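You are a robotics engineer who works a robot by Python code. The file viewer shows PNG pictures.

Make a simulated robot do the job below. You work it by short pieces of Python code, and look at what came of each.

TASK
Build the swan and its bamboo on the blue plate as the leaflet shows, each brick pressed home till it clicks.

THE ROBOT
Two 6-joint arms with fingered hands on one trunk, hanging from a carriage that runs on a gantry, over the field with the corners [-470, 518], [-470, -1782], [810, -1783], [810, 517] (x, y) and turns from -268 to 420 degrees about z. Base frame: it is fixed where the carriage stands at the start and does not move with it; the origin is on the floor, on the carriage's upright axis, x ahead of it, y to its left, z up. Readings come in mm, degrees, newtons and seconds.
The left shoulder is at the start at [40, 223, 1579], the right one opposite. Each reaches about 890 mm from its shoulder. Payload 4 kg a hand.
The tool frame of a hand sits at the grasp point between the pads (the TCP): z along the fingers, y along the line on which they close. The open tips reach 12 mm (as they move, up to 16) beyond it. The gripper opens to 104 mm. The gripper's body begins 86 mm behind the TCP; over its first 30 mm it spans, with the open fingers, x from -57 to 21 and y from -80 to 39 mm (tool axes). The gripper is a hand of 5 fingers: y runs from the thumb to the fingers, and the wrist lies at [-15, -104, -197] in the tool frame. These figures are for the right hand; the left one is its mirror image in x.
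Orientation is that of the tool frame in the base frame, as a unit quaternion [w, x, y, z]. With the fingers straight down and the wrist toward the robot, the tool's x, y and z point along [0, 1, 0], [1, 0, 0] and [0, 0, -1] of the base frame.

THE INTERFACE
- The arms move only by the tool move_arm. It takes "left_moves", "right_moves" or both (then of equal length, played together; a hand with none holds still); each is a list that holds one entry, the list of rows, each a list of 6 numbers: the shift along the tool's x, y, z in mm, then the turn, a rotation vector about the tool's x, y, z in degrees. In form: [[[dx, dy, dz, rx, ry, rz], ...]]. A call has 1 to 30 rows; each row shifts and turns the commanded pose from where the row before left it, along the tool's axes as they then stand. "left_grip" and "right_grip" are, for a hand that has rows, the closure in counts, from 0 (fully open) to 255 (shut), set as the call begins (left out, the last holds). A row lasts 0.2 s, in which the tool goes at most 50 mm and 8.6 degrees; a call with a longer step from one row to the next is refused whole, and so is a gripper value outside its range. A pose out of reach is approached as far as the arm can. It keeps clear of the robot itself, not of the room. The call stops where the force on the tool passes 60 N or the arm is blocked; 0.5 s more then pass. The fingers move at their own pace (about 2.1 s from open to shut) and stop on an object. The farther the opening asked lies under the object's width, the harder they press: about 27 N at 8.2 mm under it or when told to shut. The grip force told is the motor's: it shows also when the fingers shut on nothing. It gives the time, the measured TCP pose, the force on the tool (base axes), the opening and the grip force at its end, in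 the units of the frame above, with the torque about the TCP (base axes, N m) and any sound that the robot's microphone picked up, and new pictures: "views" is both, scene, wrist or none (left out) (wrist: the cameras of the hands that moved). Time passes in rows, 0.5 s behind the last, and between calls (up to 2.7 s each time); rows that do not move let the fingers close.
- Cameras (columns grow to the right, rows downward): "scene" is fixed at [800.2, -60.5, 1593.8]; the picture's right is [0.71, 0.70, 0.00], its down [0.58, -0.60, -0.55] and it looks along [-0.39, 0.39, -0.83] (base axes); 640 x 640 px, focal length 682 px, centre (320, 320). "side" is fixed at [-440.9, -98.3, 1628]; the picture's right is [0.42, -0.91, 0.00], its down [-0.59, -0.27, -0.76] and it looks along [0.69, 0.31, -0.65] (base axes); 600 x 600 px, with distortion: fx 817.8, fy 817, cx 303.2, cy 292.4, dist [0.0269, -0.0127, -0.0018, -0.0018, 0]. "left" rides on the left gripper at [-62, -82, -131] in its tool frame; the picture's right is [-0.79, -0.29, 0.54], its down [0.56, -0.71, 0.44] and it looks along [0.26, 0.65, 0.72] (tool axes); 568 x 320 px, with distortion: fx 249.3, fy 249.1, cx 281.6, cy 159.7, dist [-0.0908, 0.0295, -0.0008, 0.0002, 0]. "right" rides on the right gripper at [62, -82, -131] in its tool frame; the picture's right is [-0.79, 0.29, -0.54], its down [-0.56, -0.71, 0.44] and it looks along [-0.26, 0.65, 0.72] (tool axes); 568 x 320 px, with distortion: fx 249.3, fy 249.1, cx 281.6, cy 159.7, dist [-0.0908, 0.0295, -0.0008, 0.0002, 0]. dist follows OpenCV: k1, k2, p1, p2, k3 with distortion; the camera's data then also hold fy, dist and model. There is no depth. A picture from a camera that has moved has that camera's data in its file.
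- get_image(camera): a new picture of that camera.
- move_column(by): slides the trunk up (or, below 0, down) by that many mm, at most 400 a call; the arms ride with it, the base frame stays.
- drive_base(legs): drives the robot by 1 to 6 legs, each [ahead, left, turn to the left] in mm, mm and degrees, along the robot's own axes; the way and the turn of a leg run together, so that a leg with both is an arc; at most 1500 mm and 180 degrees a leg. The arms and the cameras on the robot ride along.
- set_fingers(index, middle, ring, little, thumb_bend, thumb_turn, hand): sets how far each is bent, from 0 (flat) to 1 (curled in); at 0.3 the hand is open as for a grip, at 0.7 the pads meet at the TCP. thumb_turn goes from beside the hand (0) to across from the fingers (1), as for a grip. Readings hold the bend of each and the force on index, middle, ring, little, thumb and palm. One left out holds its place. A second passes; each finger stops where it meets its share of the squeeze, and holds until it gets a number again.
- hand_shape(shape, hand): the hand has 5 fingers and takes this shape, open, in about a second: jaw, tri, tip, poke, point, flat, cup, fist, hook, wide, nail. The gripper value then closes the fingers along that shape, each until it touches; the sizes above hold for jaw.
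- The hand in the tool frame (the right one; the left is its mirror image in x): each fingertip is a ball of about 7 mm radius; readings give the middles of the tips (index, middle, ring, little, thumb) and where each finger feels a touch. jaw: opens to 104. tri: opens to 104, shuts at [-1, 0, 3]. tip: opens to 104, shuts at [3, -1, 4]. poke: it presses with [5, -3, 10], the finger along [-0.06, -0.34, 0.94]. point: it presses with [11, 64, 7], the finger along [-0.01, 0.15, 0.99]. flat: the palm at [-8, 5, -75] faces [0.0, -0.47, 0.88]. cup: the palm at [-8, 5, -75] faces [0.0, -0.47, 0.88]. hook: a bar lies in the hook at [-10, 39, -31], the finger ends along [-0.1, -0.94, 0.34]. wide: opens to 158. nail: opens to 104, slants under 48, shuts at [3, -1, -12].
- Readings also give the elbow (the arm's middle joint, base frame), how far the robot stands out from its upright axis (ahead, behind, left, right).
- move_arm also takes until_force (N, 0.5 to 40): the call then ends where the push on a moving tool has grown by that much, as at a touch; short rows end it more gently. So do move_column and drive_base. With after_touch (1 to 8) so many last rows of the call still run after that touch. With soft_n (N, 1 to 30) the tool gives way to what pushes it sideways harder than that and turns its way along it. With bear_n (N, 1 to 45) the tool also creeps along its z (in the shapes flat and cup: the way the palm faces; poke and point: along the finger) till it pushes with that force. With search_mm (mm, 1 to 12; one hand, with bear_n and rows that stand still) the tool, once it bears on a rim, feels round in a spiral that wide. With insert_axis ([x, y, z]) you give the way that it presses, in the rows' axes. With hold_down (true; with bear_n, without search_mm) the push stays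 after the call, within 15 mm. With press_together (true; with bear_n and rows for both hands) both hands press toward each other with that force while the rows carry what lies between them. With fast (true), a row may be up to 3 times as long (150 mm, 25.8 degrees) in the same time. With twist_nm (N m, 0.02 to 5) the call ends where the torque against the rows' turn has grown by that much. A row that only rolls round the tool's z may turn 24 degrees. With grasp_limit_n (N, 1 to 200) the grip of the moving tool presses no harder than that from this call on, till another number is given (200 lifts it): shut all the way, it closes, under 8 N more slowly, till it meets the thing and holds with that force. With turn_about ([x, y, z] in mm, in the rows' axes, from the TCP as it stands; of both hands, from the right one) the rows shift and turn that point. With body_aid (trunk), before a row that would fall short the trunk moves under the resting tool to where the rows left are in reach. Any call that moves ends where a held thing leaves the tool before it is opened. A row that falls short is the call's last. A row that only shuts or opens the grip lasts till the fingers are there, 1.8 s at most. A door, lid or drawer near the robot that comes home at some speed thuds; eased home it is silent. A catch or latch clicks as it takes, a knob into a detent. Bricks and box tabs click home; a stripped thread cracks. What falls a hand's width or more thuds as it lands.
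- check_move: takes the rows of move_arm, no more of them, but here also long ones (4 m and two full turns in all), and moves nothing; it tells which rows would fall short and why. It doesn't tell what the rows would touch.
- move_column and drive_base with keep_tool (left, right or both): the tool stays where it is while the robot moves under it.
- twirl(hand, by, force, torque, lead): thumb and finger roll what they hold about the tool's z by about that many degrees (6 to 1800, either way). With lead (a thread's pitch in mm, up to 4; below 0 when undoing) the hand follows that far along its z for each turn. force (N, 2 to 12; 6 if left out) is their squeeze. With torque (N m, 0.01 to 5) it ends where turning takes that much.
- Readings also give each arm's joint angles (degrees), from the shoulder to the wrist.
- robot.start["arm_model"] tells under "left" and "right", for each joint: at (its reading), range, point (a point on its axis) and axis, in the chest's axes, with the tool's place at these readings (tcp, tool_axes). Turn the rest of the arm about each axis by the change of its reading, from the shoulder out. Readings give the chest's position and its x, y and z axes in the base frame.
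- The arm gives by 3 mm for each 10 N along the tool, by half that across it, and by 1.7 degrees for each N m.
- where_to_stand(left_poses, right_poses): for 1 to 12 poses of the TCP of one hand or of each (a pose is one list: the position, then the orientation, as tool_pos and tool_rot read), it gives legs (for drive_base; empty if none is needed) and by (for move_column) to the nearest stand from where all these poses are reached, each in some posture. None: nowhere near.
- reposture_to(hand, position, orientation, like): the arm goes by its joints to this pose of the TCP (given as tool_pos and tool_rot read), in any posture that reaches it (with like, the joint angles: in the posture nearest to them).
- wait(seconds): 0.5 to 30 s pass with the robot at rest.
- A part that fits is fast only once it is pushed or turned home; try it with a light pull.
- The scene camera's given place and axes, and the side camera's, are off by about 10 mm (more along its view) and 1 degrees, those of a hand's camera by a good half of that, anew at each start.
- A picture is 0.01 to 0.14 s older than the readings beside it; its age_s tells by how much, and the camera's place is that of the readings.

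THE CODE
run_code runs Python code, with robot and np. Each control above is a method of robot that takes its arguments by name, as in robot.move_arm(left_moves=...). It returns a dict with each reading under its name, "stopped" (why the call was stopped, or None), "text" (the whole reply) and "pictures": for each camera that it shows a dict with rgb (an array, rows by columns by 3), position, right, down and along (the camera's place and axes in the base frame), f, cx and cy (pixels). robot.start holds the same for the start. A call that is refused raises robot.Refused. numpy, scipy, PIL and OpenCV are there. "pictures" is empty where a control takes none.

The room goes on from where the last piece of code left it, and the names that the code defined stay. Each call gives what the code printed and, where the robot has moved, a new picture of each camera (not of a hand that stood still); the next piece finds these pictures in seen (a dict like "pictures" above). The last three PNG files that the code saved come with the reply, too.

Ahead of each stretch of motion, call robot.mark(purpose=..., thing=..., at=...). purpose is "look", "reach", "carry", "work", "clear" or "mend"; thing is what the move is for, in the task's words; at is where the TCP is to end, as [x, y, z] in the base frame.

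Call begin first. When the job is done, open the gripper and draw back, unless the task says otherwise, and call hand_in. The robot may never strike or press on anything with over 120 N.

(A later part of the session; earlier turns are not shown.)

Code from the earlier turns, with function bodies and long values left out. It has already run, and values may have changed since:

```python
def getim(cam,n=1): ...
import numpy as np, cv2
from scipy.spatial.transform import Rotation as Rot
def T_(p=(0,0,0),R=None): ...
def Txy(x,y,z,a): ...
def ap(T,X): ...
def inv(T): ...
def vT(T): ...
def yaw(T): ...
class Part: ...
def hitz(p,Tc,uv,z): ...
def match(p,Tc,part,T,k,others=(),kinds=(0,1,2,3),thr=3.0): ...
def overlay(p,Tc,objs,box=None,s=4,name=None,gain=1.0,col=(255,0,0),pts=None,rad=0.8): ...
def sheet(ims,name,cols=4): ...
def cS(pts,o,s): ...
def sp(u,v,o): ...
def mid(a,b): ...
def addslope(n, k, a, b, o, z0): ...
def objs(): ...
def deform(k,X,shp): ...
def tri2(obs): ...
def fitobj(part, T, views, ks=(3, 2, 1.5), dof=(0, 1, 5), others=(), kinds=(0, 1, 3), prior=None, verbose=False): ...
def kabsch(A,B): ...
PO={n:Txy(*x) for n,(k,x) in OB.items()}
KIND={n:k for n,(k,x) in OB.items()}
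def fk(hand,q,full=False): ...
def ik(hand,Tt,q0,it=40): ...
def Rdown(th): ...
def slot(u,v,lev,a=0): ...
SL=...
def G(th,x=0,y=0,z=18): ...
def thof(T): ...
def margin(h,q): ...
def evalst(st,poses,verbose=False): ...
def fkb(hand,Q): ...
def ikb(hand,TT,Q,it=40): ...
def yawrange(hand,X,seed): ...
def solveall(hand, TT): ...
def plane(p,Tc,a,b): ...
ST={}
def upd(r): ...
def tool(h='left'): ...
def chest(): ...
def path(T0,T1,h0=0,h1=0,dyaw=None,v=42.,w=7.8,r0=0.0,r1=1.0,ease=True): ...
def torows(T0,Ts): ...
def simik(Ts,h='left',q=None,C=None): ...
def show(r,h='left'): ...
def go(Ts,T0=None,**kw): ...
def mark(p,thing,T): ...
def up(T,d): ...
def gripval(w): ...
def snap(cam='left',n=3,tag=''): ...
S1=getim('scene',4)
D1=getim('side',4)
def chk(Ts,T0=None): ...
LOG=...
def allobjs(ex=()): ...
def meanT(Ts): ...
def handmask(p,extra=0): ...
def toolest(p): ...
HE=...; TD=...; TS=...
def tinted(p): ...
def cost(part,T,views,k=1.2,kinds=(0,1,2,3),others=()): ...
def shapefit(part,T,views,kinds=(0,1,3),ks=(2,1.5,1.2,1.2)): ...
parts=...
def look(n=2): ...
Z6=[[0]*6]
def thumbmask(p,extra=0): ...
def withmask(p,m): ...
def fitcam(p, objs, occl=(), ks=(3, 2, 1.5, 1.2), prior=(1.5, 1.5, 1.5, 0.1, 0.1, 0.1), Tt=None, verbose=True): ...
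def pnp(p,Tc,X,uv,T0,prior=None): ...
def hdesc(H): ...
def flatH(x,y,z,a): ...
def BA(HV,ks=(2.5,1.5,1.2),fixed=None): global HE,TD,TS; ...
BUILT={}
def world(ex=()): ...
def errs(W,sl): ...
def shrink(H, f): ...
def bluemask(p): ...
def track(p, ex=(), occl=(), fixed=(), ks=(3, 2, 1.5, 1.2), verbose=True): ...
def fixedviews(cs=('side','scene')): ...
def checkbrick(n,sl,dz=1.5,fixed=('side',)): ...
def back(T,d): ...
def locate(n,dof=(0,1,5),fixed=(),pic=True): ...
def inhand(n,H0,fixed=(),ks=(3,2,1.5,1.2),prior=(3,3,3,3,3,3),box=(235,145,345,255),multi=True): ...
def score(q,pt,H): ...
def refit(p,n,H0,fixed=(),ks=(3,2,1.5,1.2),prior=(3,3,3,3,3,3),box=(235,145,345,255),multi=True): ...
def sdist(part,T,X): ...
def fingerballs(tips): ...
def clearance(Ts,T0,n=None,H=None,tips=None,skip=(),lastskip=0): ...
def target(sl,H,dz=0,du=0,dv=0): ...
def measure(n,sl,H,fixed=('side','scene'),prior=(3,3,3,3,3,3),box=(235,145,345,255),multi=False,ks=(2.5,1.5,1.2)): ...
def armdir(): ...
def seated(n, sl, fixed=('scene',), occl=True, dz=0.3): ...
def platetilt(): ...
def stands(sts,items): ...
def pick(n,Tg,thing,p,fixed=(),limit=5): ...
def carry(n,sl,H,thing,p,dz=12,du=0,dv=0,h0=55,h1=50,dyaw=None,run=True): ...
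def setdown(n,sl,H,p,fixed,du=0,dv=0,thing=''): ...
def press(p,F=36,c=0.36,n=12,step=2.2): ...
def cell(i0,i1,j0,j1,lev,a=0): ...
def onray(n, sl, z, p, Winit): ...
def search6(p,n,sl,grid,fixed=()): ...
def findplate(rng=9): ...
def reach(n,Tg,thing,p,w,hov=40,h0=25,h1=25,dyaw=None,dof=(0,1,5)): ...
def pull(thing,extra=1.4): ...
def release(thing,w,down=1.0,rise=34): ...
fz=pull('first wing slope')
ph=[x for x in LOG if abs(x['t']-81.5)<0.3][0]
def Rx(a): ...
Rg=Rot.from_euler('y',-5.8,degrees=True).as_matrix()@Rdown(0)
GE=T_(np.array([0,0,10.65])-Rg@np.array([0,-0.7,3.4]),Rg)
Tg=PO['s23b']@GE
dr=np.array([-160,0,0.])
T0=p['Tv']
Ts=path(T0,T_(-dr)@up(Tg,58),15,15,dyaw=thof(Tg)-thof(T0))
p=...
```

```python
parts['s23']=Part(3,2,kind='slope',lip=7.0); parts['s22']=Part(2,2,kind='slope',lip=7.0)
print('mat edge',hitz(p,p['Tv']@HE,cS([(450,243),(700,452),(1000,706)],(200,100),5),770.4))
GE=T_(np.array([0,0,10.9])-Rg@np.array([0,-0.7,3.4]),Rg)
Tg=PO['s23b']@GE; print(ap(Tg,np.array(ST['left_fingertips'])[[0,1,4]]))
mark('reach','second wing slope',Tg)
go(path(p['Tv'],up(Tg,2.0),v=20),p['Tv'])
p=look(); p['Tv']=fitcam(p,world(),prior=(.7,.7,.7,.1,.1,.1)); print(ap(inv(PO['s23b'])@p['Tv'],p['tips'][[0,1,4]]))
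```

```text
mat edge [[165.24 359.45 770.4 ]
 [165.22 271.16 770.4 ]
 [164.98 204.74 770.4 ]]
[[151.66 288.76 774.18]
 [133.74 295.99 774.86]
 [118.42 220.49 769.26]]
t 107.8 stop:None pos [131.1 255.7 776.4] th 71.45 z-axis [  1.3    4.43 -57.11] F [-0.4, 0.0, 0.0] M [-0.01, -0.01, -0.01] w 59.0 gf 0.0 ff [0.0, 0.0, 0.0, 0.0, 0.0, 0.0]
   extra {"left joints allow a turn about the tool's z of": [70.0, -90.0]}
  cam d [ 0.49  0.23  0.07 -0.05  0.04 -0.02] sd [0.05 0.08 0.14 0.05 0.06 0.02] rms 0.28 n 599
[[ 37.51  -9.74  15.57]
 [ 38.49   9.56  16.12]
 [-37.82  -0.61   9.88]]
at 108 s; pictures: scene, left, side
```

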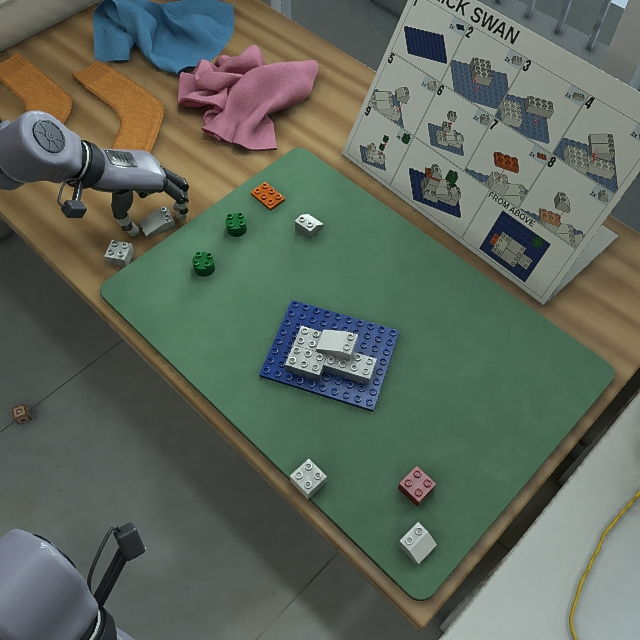

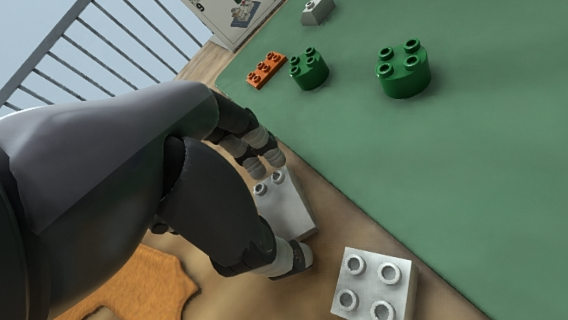

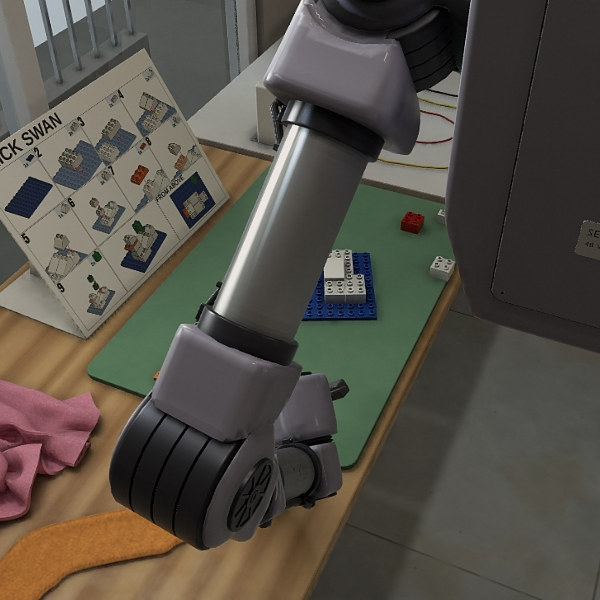

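```python
T0=p['Tv']
r=go([up(T0,-2.1)]*4,T0,left_grip=255,grasp_limit_n=5); print(ST['left_fingertips'])
if ST['left_grip_force']<3 or min(ST['left_finger forces'][0],ST['left_finger forces'][4])<0.8:
    r=upd(robot.move_arm(left_moves=[Z6*2])); show(r); print(ST['left_fingertips'])
p=look(); p['Tv']=fitcam(p,world(('s23b',)),occl=[(parts['s23'],PO['s23b'])],prior=(.7,.7,.7,.1,.1,.1))
H0=inv(p['Tv'])@PO['s23b']; print('  before grip',hdesc(H0))
p,H=refit(p,'s23b',H0,fixedviews(('scene',))); print(ap(inv(H),p['tips'][[0,1,4]]))
```

```text
t 109.1 stop:None pos [130.8 255.5 774.5] th 71.45 z-axis [  1.3    4.43 -57.11] F [0.1, 0.0, 0.3] M [0.0, 0.01, 0.0] w 43.8 gf 4.6 ff [1.8, 1.3, 0.1, 0.0, 3.0, 0.1]
   extra {'left_mean force': [-0.15, 0.23, 0.31], 'left_touch': [[-7.4, 23.8, 3.8], [10.4, 23.6, 3.0], None, None, [0.5, -24.5, 6.8]], 'right_mean force': [0.13, -0.06, 0.03], "left joints allow a turn about the tool's z of": [70.0, -90.0]}
[[-7.7, 29.6, 4.7], [10.3, 28.1, 4.0], [26.3, -7.0, -57.5], [41.8, -9.7, -63.8], [-0.6, -30.0, 3.1]]
  cam d [-0.15  0.01  0.42 -0.05  0.01  0.05] sd [0.06 0.09 0.15 0.05 0.05 0.03] rms 0.29 n 507
  before grip pos [-0.45 -0.72 14.59] tilt(x,y) [ 0.1  -5.39] yaw 0.18
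  scores [0.54, 0.54, 0.43, 0.37]
  d [-0.01  0.16 -0.18  0.27 -0.05 -0.16] sd [0.16 0.26 0.25 0.61 0.51 0.3 ] rms 0.24 [(95, 103), (137, 151)]
  pos [-0.19 -1.37 14.9 ] tilt(x,y) [-0.11 -4.42] yaw 0.79
[[ 30.2   -7.12  12.54]
 [ 28.4   10.86  13.16]
 [-29.44  -0.83   9.56]]
at 109 s; pictures: scene, left, side, a.png
```

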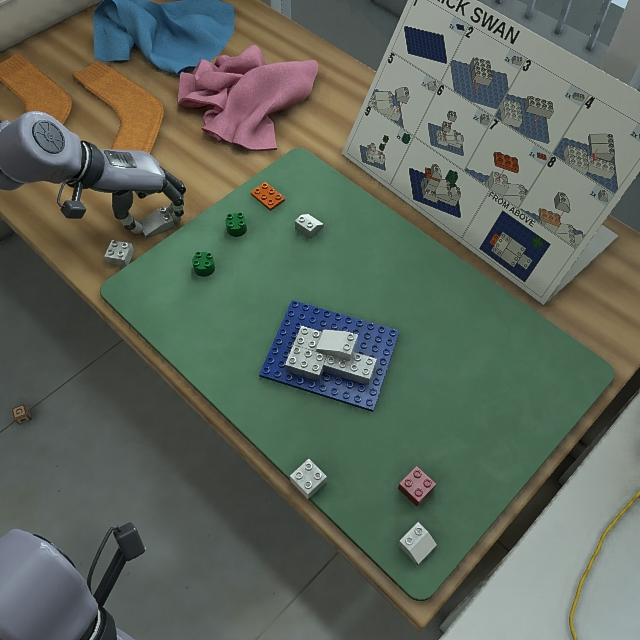

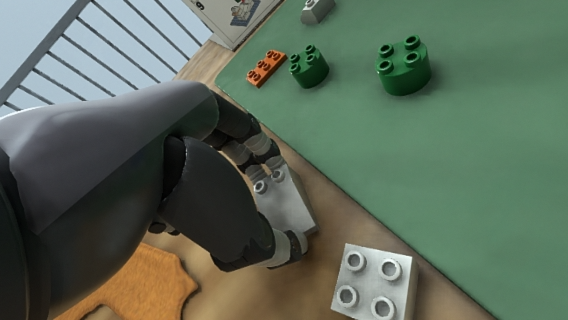

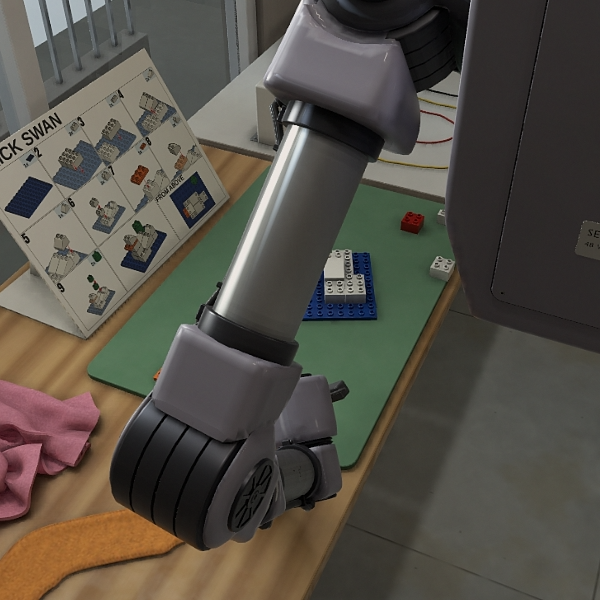

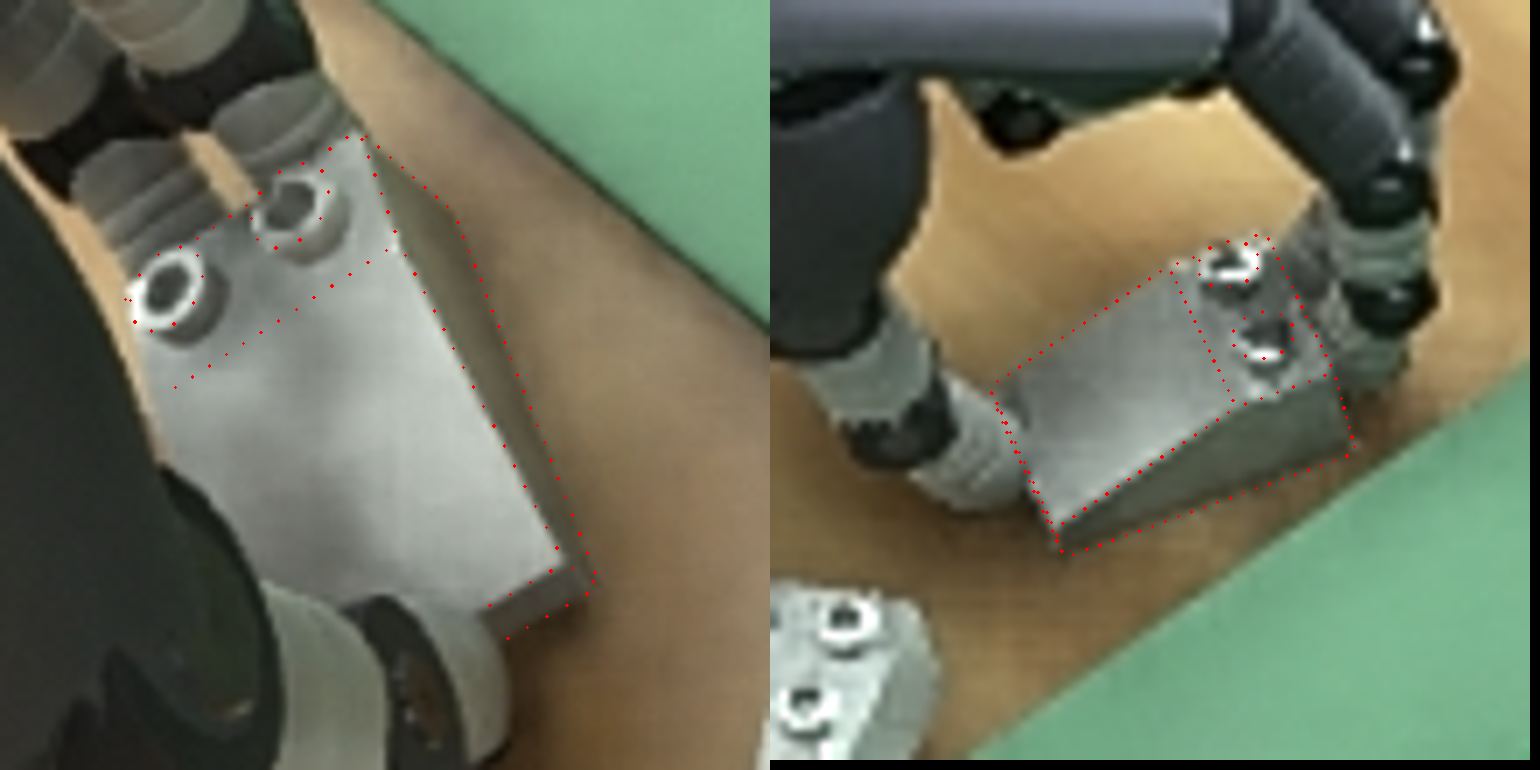

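```python
T0=p['Tv']
r=go([up(T0,-k) for k in (1,2,3,3.8,3.8,3.8)],T0,until_force=6); print(ST['left_fingertips'])
p=look(); p['Tv']=fitcam(p,world(('s23b',)),occl=[(parts['s23'],PO['s23b'])],prior=(.7,.7,.7,.1,.1,.1))
H0=inv(p['Tv'])@PO['s23b']; print('  before grip',hdesc(H0))
p,H=refit(p,'s23b',H0,fixedviews(('scene',)),multi=False); print(ap(inv(H),p['tips'][[0,1,4]]))
```

```text
t 110.5 stop:stopped in row 4 (left hand): the force on the tool changed by as much as was asked; the commanded pose now lies on the row's line, as far along as the tool got pos [131.4 255.8 775.4] th 71.45 z-axis [  1.28   4.32 -57.12] F [-0.3, -0.1, 2.4] M [-0.06, 0.03, 0.0] w 42.8 gf 4.7 ff [2.4, 2.2, 0.0, 0.0, 5.2, 0.1]
   extra {'left_touch': [[-7.5, 22.2, 3.6], [10.5, 22.0, 2.6], None, None, [-0.4, -26.4, 5.9]], "left joints allow a turn about the tool's z of": [70.0, -90.0], 'stopped in row 4 (left hand)': "the force on the tool changed by as much as was asked; the commanded pose now lies on the row's line, as far along as the tool got"}
[[-8.0, 28.0, 4.1], [10.7, 28.6, 3.9], [26.7, -4.9, -64.7], [43.0, -9.2, -68.9], [-0.6, -30.0, 3.1]]
  cam d [-0.21  0.84  0.13 -0.04 -0.01 -0.02] sd [0.06 0.09 0.14 0.04 0.05 0.03] rms 0.30 n 503
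  before grip pos [-0.23 -1.45 14.67] tilt(x,y) [ 0.03 -5.26] yaw 0.19
  d [-0.48 -0.46 -0.27  1.21 -0.55 -0.63] sd [0.16 0.27 0.25 0.61 0.52 0.31] rms 0.22 [(99, 104), (126, 135)]
  pos [ 0.08 -2.06 14.89] tilt(x,y) [-0.1  -3.94] yaw 0.82
[[ 29.36  -7.68  12.82]
 [ 29.68  11.03  13.09]
 [-28.67  -1.1    9.84]]
at 110 s; pictures: scene, side, a.png
```

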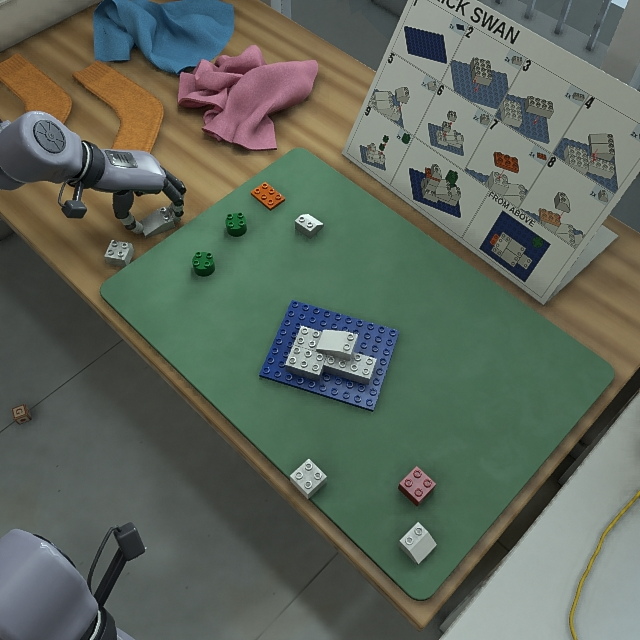

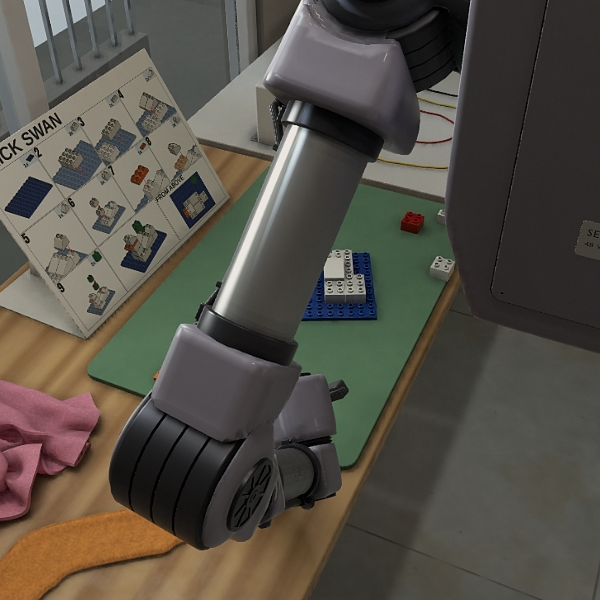

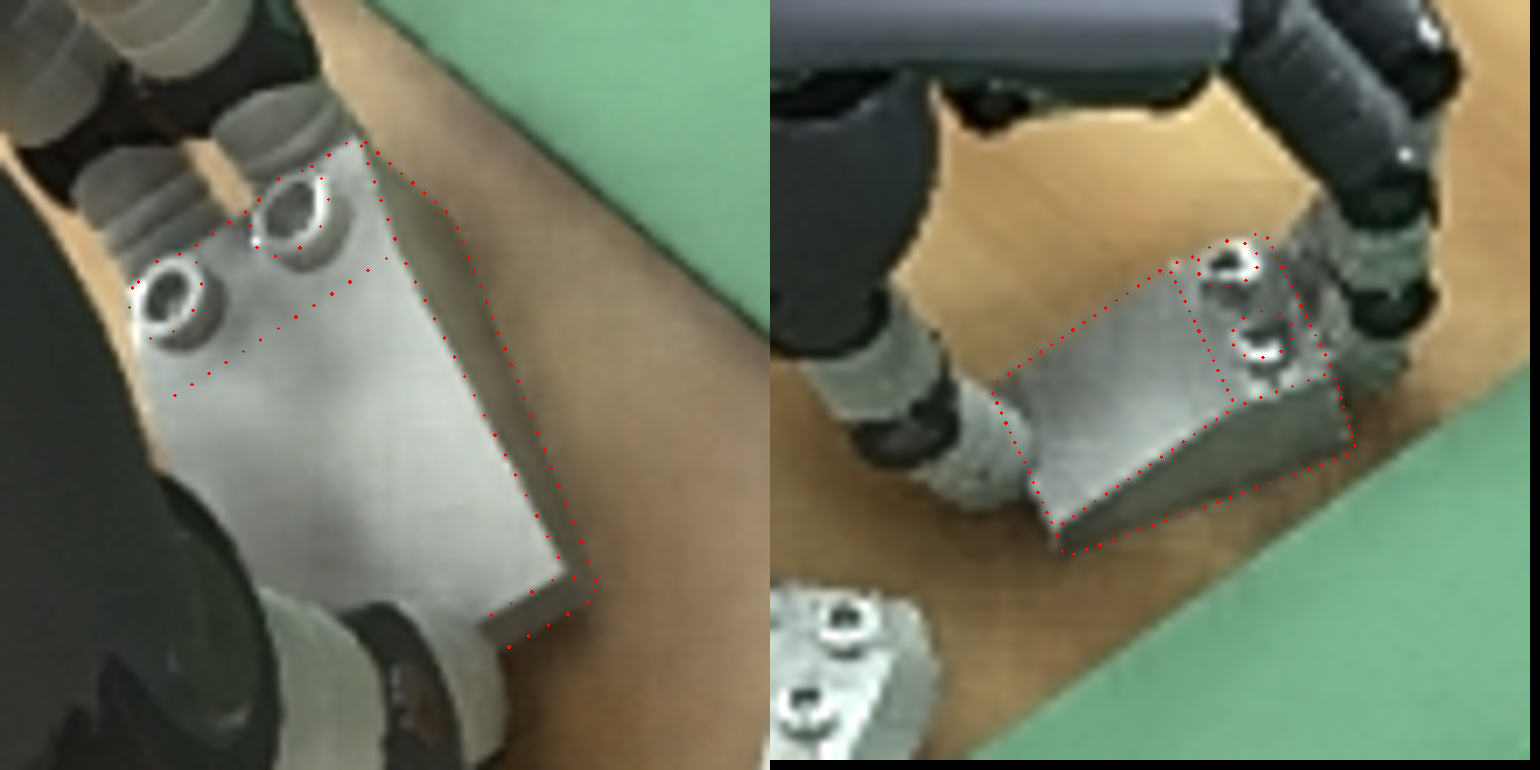

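```python
T0=p['Tv']; mark('carry','second wing slope',target('Wn',H))
r=go([up(T0,k) for k in (2,5,9,14)],T0,grasp_limit_n=8); print(ST['left_fingertips'])
p=look(); p['Tv']=fitcam(p,world(('s23b',)),occl=[(parts['s23'],p['Tt']@H)],prior=(.7,.7,.7,.1,.1,.1))
p,H2=refit(p,'s23b',H,fixedviews(('scene',)),multi=False); print(ap(inv(H2),p['tips'][[0,1,4]]))
```

```text
t 111.7 stop:None pos [133.  256.7 789.3] th 71.32 z-axis [  1.27   4.9  -57.08] F [-0.1, 0.2, 0.7] M [-0.02, 0.04, -0.01] w 29.6 gf 5.3 ff [0.4, 0.3, 0.0, 0.1, 1.0, 0.0]
   extra {'left_touch': [[-7.1, 14.4, 4.1], None, None, None, [-0.7, -14.4, 6.3]], "left joints allow a turn about the tool's z of": [80.0, -90.0]}
[[-6.9, 19.6, 2.8], [10.4, 21.3, 3.0], [26.4, -5.0, -65.5], [43.2, -8.5, -70.0], [-1.1, -18.2, 1.5]]
  cam d [-0.57  0.68 -0.31 -0.11  0.02  0.09] sd [0.06 0.1  0.18 0.06 0.06 0.03] rms 0.29 n 528
  d [ 0.45  3.05 -2.12  1.36 -0.81  1.51] sd [0.3  0.4  0.34 1.19 0.83 0.57] rms 0.51 [(77, 113), (106, 135)]
  pos [ 0.61  0.77 17.28] tilt(x,y) [-0.38 -2.4 ] yaw -0.71
[[ 18.11  -7.84  15.2 ]
 [ 20.03   9.44  15.19]
 [-19.63  -1.57  14.96]]
at 112 s; pictures: scene, left, side, a.png
```

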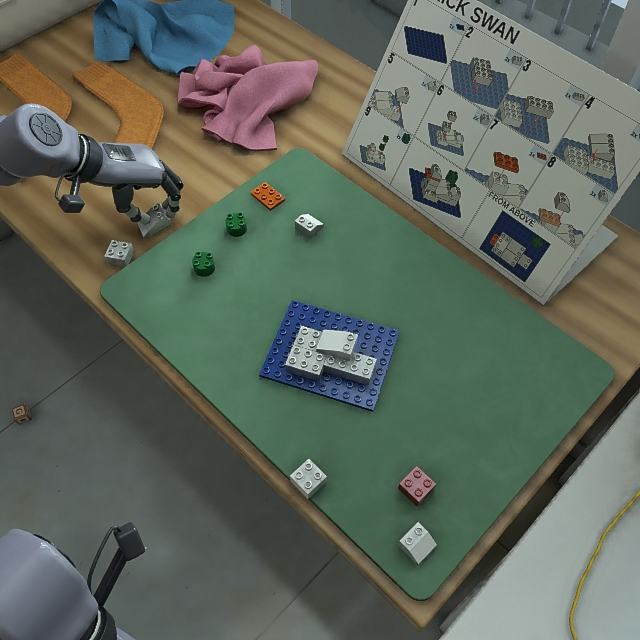

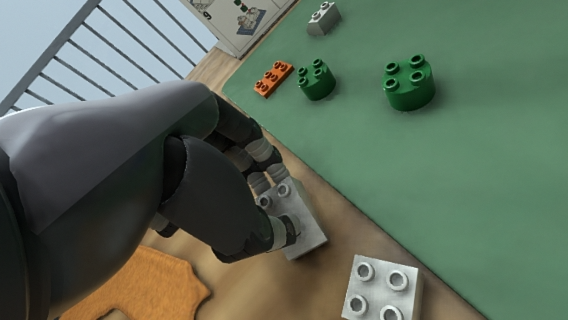

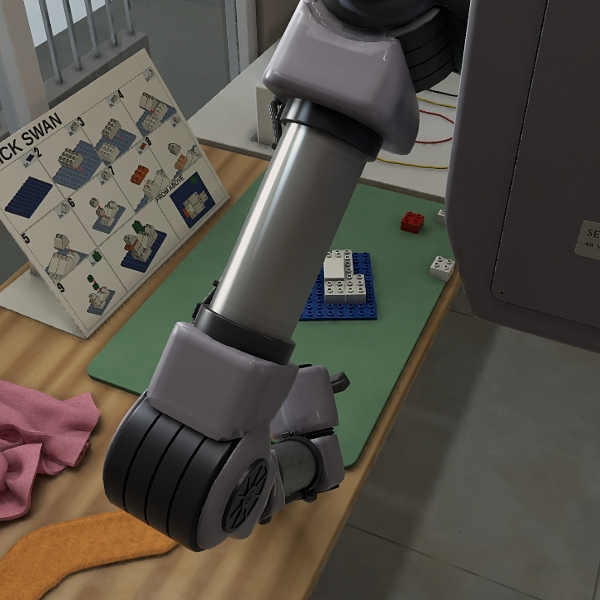

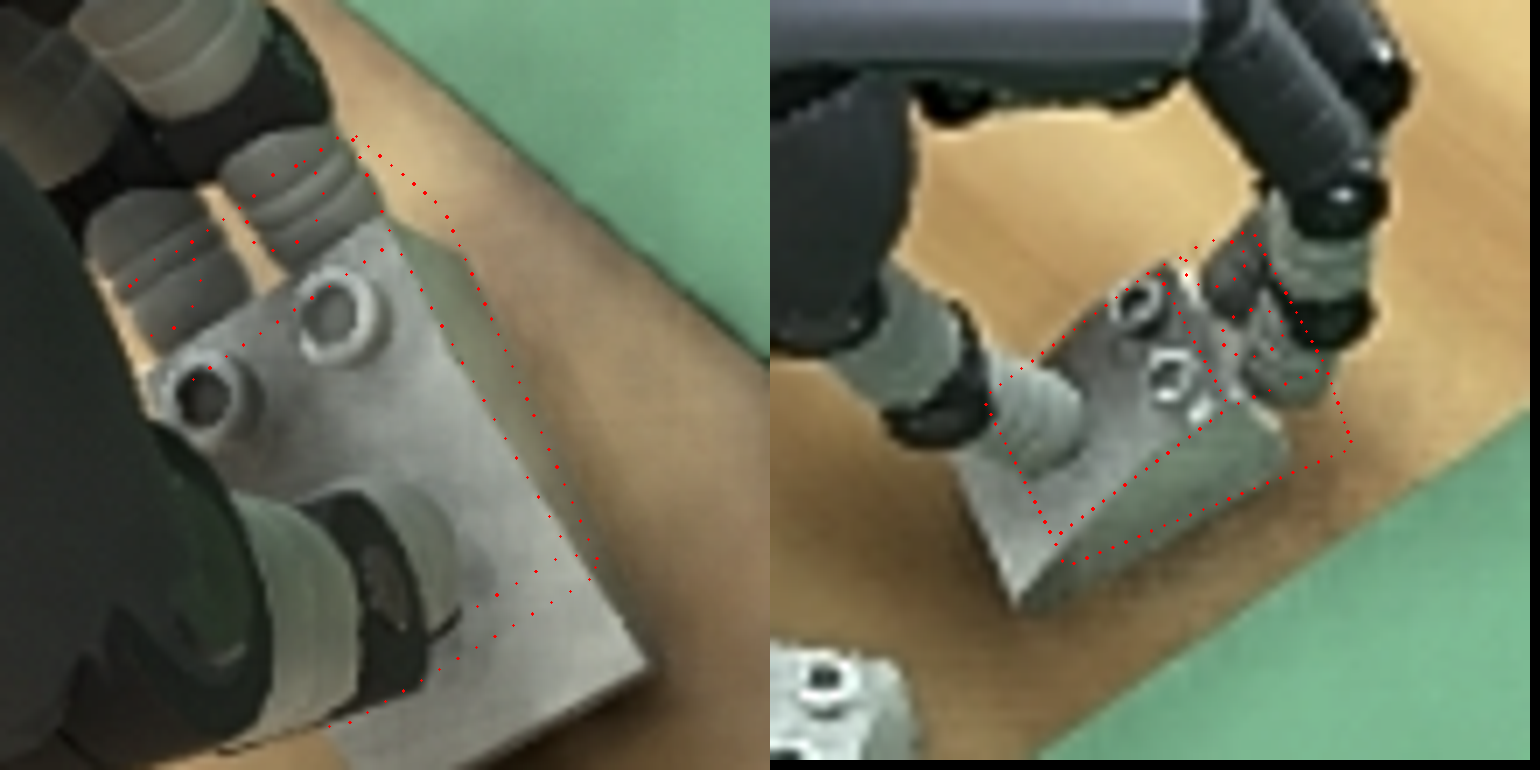

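```python
p=look(); S3=getim('scene',3); print(ST['left_width'])
sheet([overlay(p,p['Tc'],[],(220,140,380,300),5,gain=1.3),overlay(S3,TS,[],(115,180,195,260),10,gain=1.2)],'c.png')
```

```text
29.6
at 112 s; pictures: c.png
```

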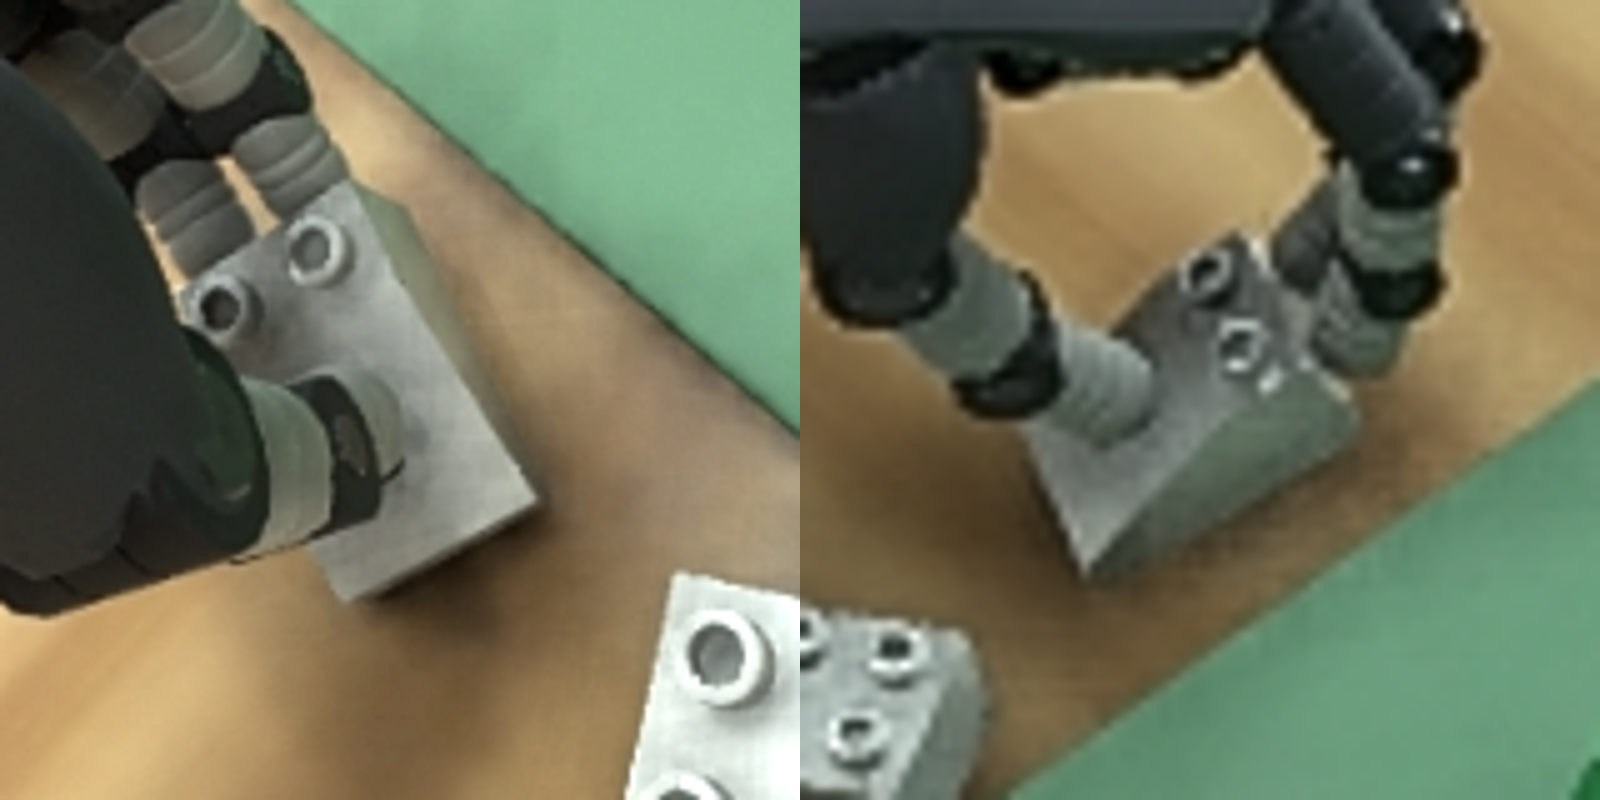

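```python
T0=tool(); mark('mend','second wing slope',up(T0,8))
r=go([up(T0,0),up(T0,3),up(T0,8)],T0,left_grip=gripval(38)); print(ST['left_fingertips'])
def findflat(n,p,z,rng=20,arng=20,fixed=()):
    pt=parts[KIND[n]]; q=withmask(p,p['mask']); P0=PO[n]; c=[]
    for dx in np.arange(-rng,rng+.1,1.6):
        for dy in np.arange(-rng,rng+.1,1.6):
            for da in np.arange(-arng,arng+.1,4):
                Wc=Txy(P0[0,3]+dx,P0[1,3]+dy,z,yaw(P0)+da); c.append((score(q,pt,inv(p['Tv'])@Wc),Wc))
    c.sort(key=lambda t:-t[0]); cand=[]
    for t in c[:5]:
        Wc=fitobj(pt,t[1],[(q,p['Tv']@HE)]+list(fixed),ks=(2,1.5,1.2)); cand.append((score(q,pt,inv(p['Tv'])@Wc),Wc))
    cand.sort(key=lambda t:-t[0]); print([(round(a,2),b[:2,3],round(yaw(b),1)) for a,b in cand[:3]]); return cand[0][1]
p=look(); p['Tv']=fitcam(p,world(('s23b',)),prior=(.7,.7,.7,.1,.1,.1)); S3=getim('scene',3)
sheet([overlay(p,p['Tv']@HE,[(parts['s23'],PO['s23b'])],(220,150,380,310),5,gain=1.3),overlay(S3,TS,[(parts['s23'],PO['s23b'])],(115,180,195,260),10,gain=1.2)],'c.png')
```

```text
t 113.4 stop:None pos [132.2 259.  796.3] th 71.32 z-axis [  1.27   4.9  -57.08] F [0.8, 0.3, 0.2] M [-0.03, 0.02, -0.03] w 36.5 gf 0.0 ff [0.0, 0.0, 0.0, 0.0, 0.1, 0.0]
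   extra {"left joints allow a turn about the tool's z of": [80.0, -90.0]}
[[-8.3, 24.8, 4.2], [9.8, 26.1, 3.9], [25.5, -6.8, -56.2], [42.4, -10.1, -62.3], [-0.3, -27.4, 3.3]]
  cam d [-0.42  0.2   0.26 -0.01  0.01 -0.01] sd [0.06 0.09 0.16 0.04 0.05 0.02] rms 0.26 n 534
at 113 s; pictures: scene, left, side, c.png
```

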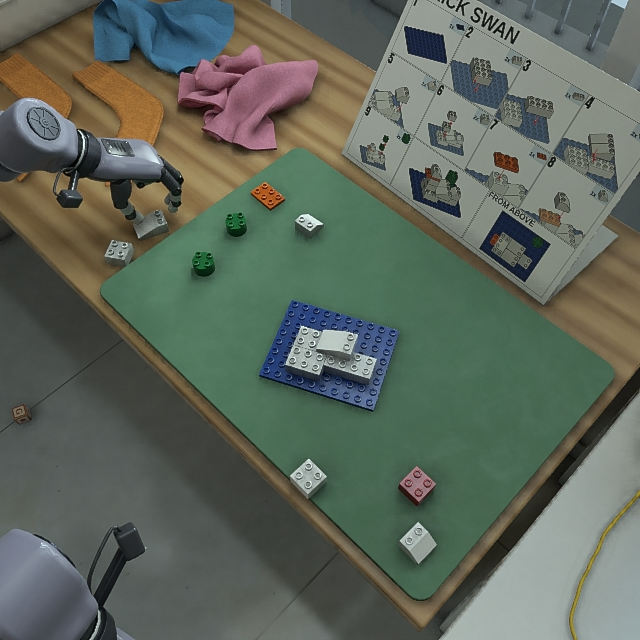

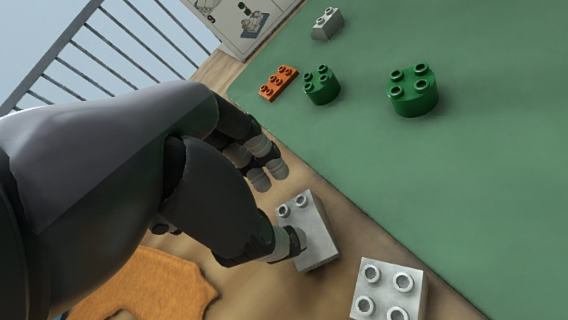

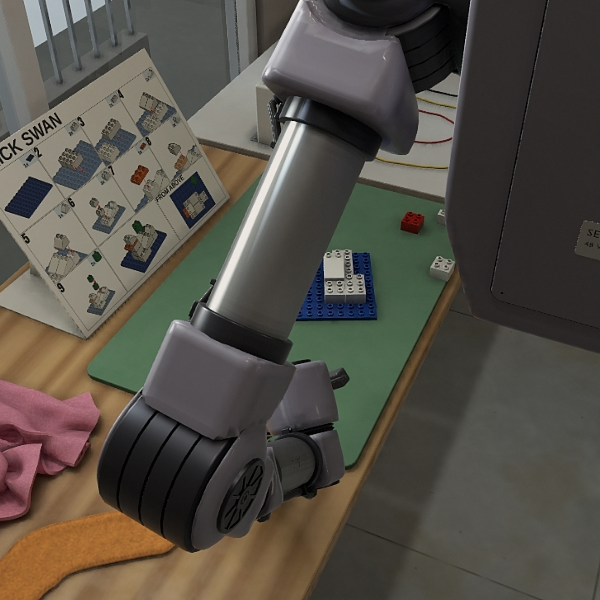

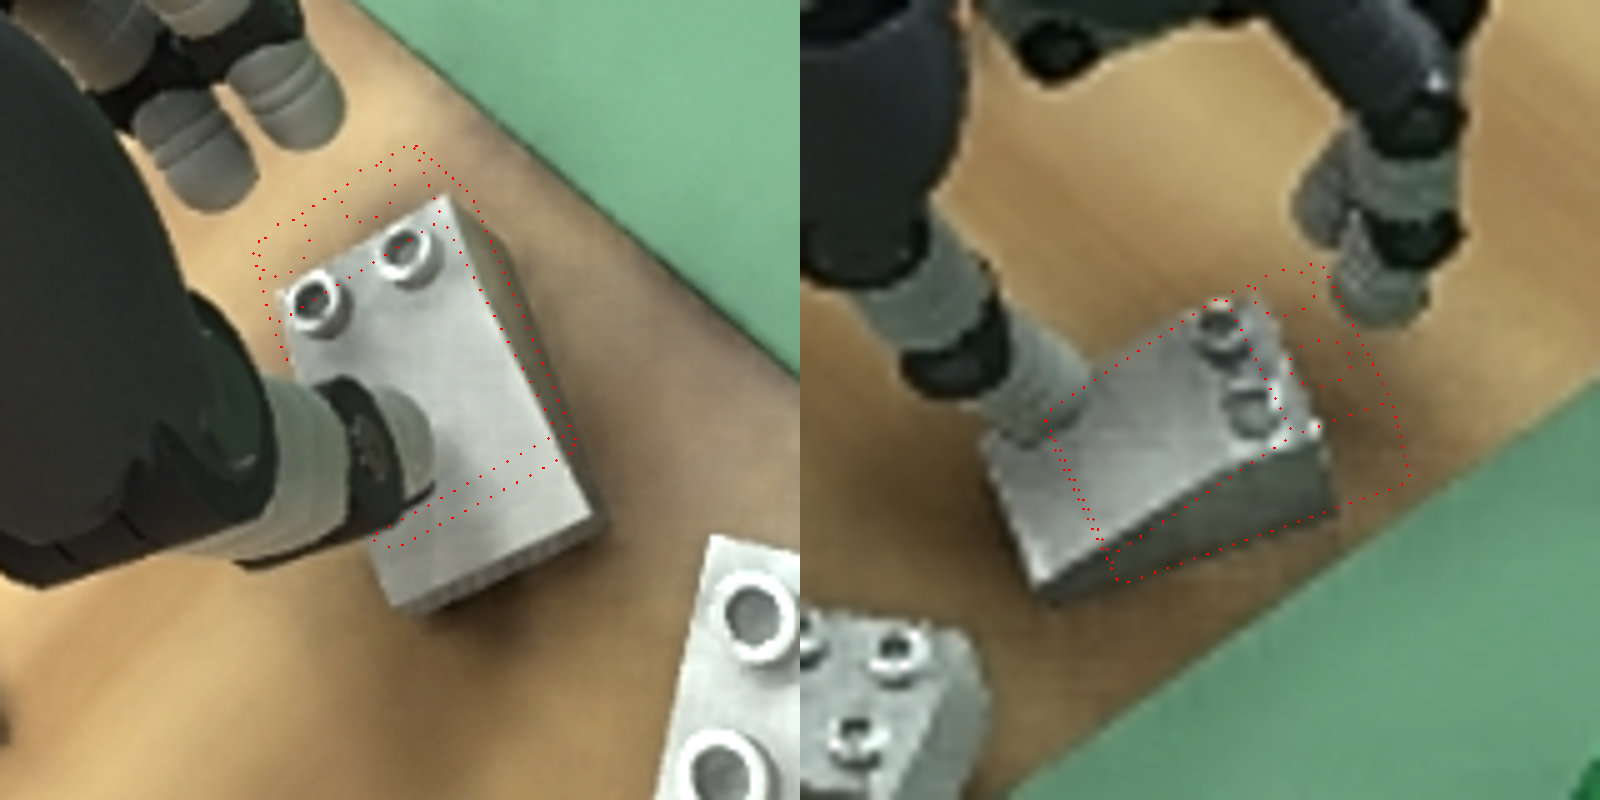

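```python
P0=PO['s23b']; PO['s23b']=Txy(P0[0,3]-4.2,P0[1,3]-12.5,P0[2,3],yaw(P0))
PO['s23b']=findflat('s23b',p,P0[2,3],rng=4.8,arng=4,fixed=[(S3,TS)])
def Gstud(tilt=18.8,zf=18.1):
    Rg=Rot.from_euler('y',tilt,degrees=True).as_matrix()@Rdown(0)
    return T_(np.array([29.6,0,zf])-Rg@np.array([0,10.1,3.5]),Rg)
GS=Gstud(); print(ap(GS,[[0,-11.2,2.5],[-6,10.1,3.5],[10.2,10.1,3.5]]),ap(GS,[[0,-16.5,2.7],[-6,15.3,3.8]]))
Tg=PO['s23b']@GS
Ts=path(p['Tv'],up(Tg,9),6,6); clearance(Ts,p['Tv'],tips=[[-7,16,4],[10,16,4],0,0,[0,-17,3]]); chk(Ts,p['Tv'])
q=simik(Ts); Tp=PO['plate']@SL['Wn']@GS
simik(path(Tg,Tp,80,50),q=q); print(robot.check_move(left_moves=[torows(p['Tv'],[Tg,up(Tg,60),up(Tp,40),Tp])])['text'])
```

```text
[(0.59, array([128.23, 245.08]), np.float64(68.6)), (0.59, array([128.23, 245.07]), np.float64(68.6)), (0.59, array([128.22, 245.07]), np.float64(68.6))]
[[ 9.76  0.   25.91]
 [29.6  -6.   18.1 ]
 [29.6  10.2  18.1 ]] [[ 4.68  0.   27.43]
 [34.43 -6.   16.14]]
  clearance (fingers, load): {'s23b': (5.4, 1000.0)}
  rows 5 every row is in reach
  ik: end [-53.  23. 109.  -6. -53.  91.] err 0.0 step 12 margin 12 q6min 50
  ik: end [-53.  23. 109.  -6. -53.  91.] err 0.0 step 12 margin 12 q6min 50
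  ik: end [ 13.  15.  71.   8. -67.  22.] err 0.0 step 10 margin 12 q6min 54
every row is in reach
left fingertips at the last pose, as now bent (base frame): [[552.0, 257.0, 809.0], [546.0, 274.0, 809.0], [528.0, 284.0, 876.0], [520.0, 298.0, 883.0], [505.0, 244.0, 827.0]]
at 113 s; pictures: scene, side
```

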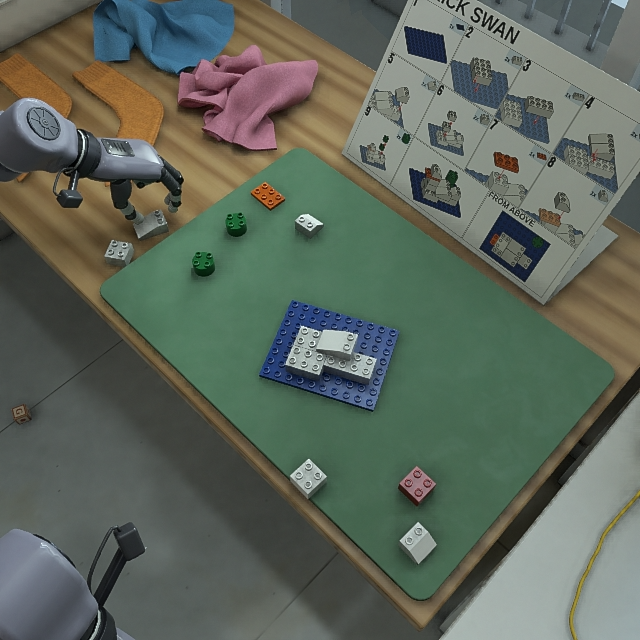

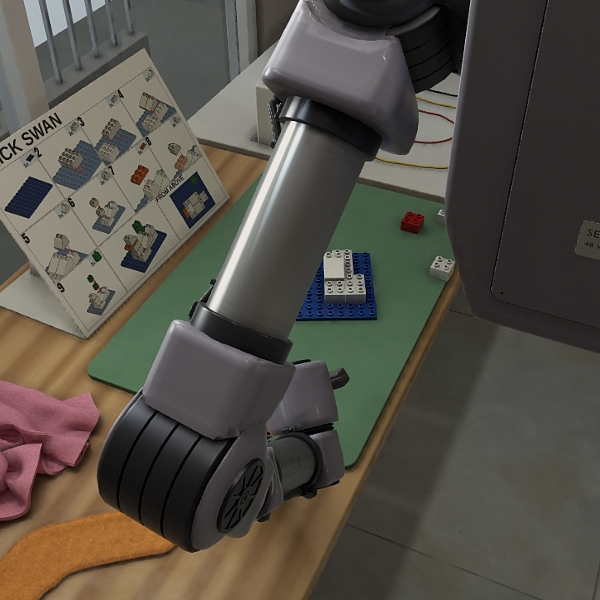

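```python
mark('mend','second wing slope',Tg)
go(Ts,p['Tv'],left_grip=gripval(18),grasp_limit_n=4); print(ST['left_fingertips'])
def rel(n):
    p=look(); p['Tv']=fitcam(p,world(),prior=(.7,.7,.7,.1,.1,.1)); print(ap(inv(PO[n])@p['Tv'],p['tips'][[0,1,4]]), 'vs goal',vT(inv(Tg)@p['Tv'])); return p
p=rel('s23b')
go(path(p['Tv'],up(Tg,0.3),v=4,ease=False),p['Tv'])
p=rel('s23b'); S3=getim('scene',3)
sheet([overlay(p,p['Tv']@HE,[(parts['s23'],PO['s23b'])],(220,150,380,310),5,gain=1.3),overlay(S3,TS,[(parts['s23'],PO['s23b'])],(115,180,195,260),10,gain=1.2)],'c.png')
```

```text
t 114.9 stop:None pos [137.1 262.7 795.7] th 68.22 z-axis [ -6.83 -17.56 -54.11] F [0.2, -0.4, 1.1] M [0.02, -0.03, 0.01] w 17.7 gf 0.0 ff [0.0, 0.0, 0.0, 0.1, 0.0, 0.0]
   extra {"left joints allow a turn about the tool's z of": [50.0, -100.0]}
[[-7.0, 15.1, 4.4], [10.2, 14.5, 3.5], [25.5, -6.8, -56.2], [42.4, -10.1, -62.3], [0.5, -16.2, 2.9]]
  cam d [-0.48  1.    0.18  0.08  0.03  0.08] sd [0.06 0.06 0.13 0.06 0.07 0.03] rms 0.26 n 547
[[32.35 -8.07 25.65]
 [32.16  9.13 26.63]
 [ 3.32 -0.39 37.34]] vs goal [-0.98 -4.76 -9.02  0.41 -0.13  0.33]
t 115.9 stop:None pos [136.5 264.1 784. ] th 69.10 z-axis [ -6.6  -17.07 -54.3 ] F [0.4, 0.2, 1.1] M [-0.02, 0.01, 0.01] w 20.1 gf 0.0 ff [0.1, 0.0, 0.0, 0.1, 0.0, 0.1]
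   extra {"left joints allow a turn about the tool's z of": [50.0, -100.0]}
  cam d [-1.    0.74 -0.17  0.04  0.04  0.03] sd [0.05 0.05 0.13 0.05 0.08 0.02] rms 0.26 n 516
[[33.8  -7.24 14.2 ]
 [34.33  9.77 14.23]
 [ 3.87 -1.03 25.42]] vs goal [-0.33  0.17  1.5  -0.21 -0.   -0.34]
at 116 s; pictures: scene, left, side, c.png
```

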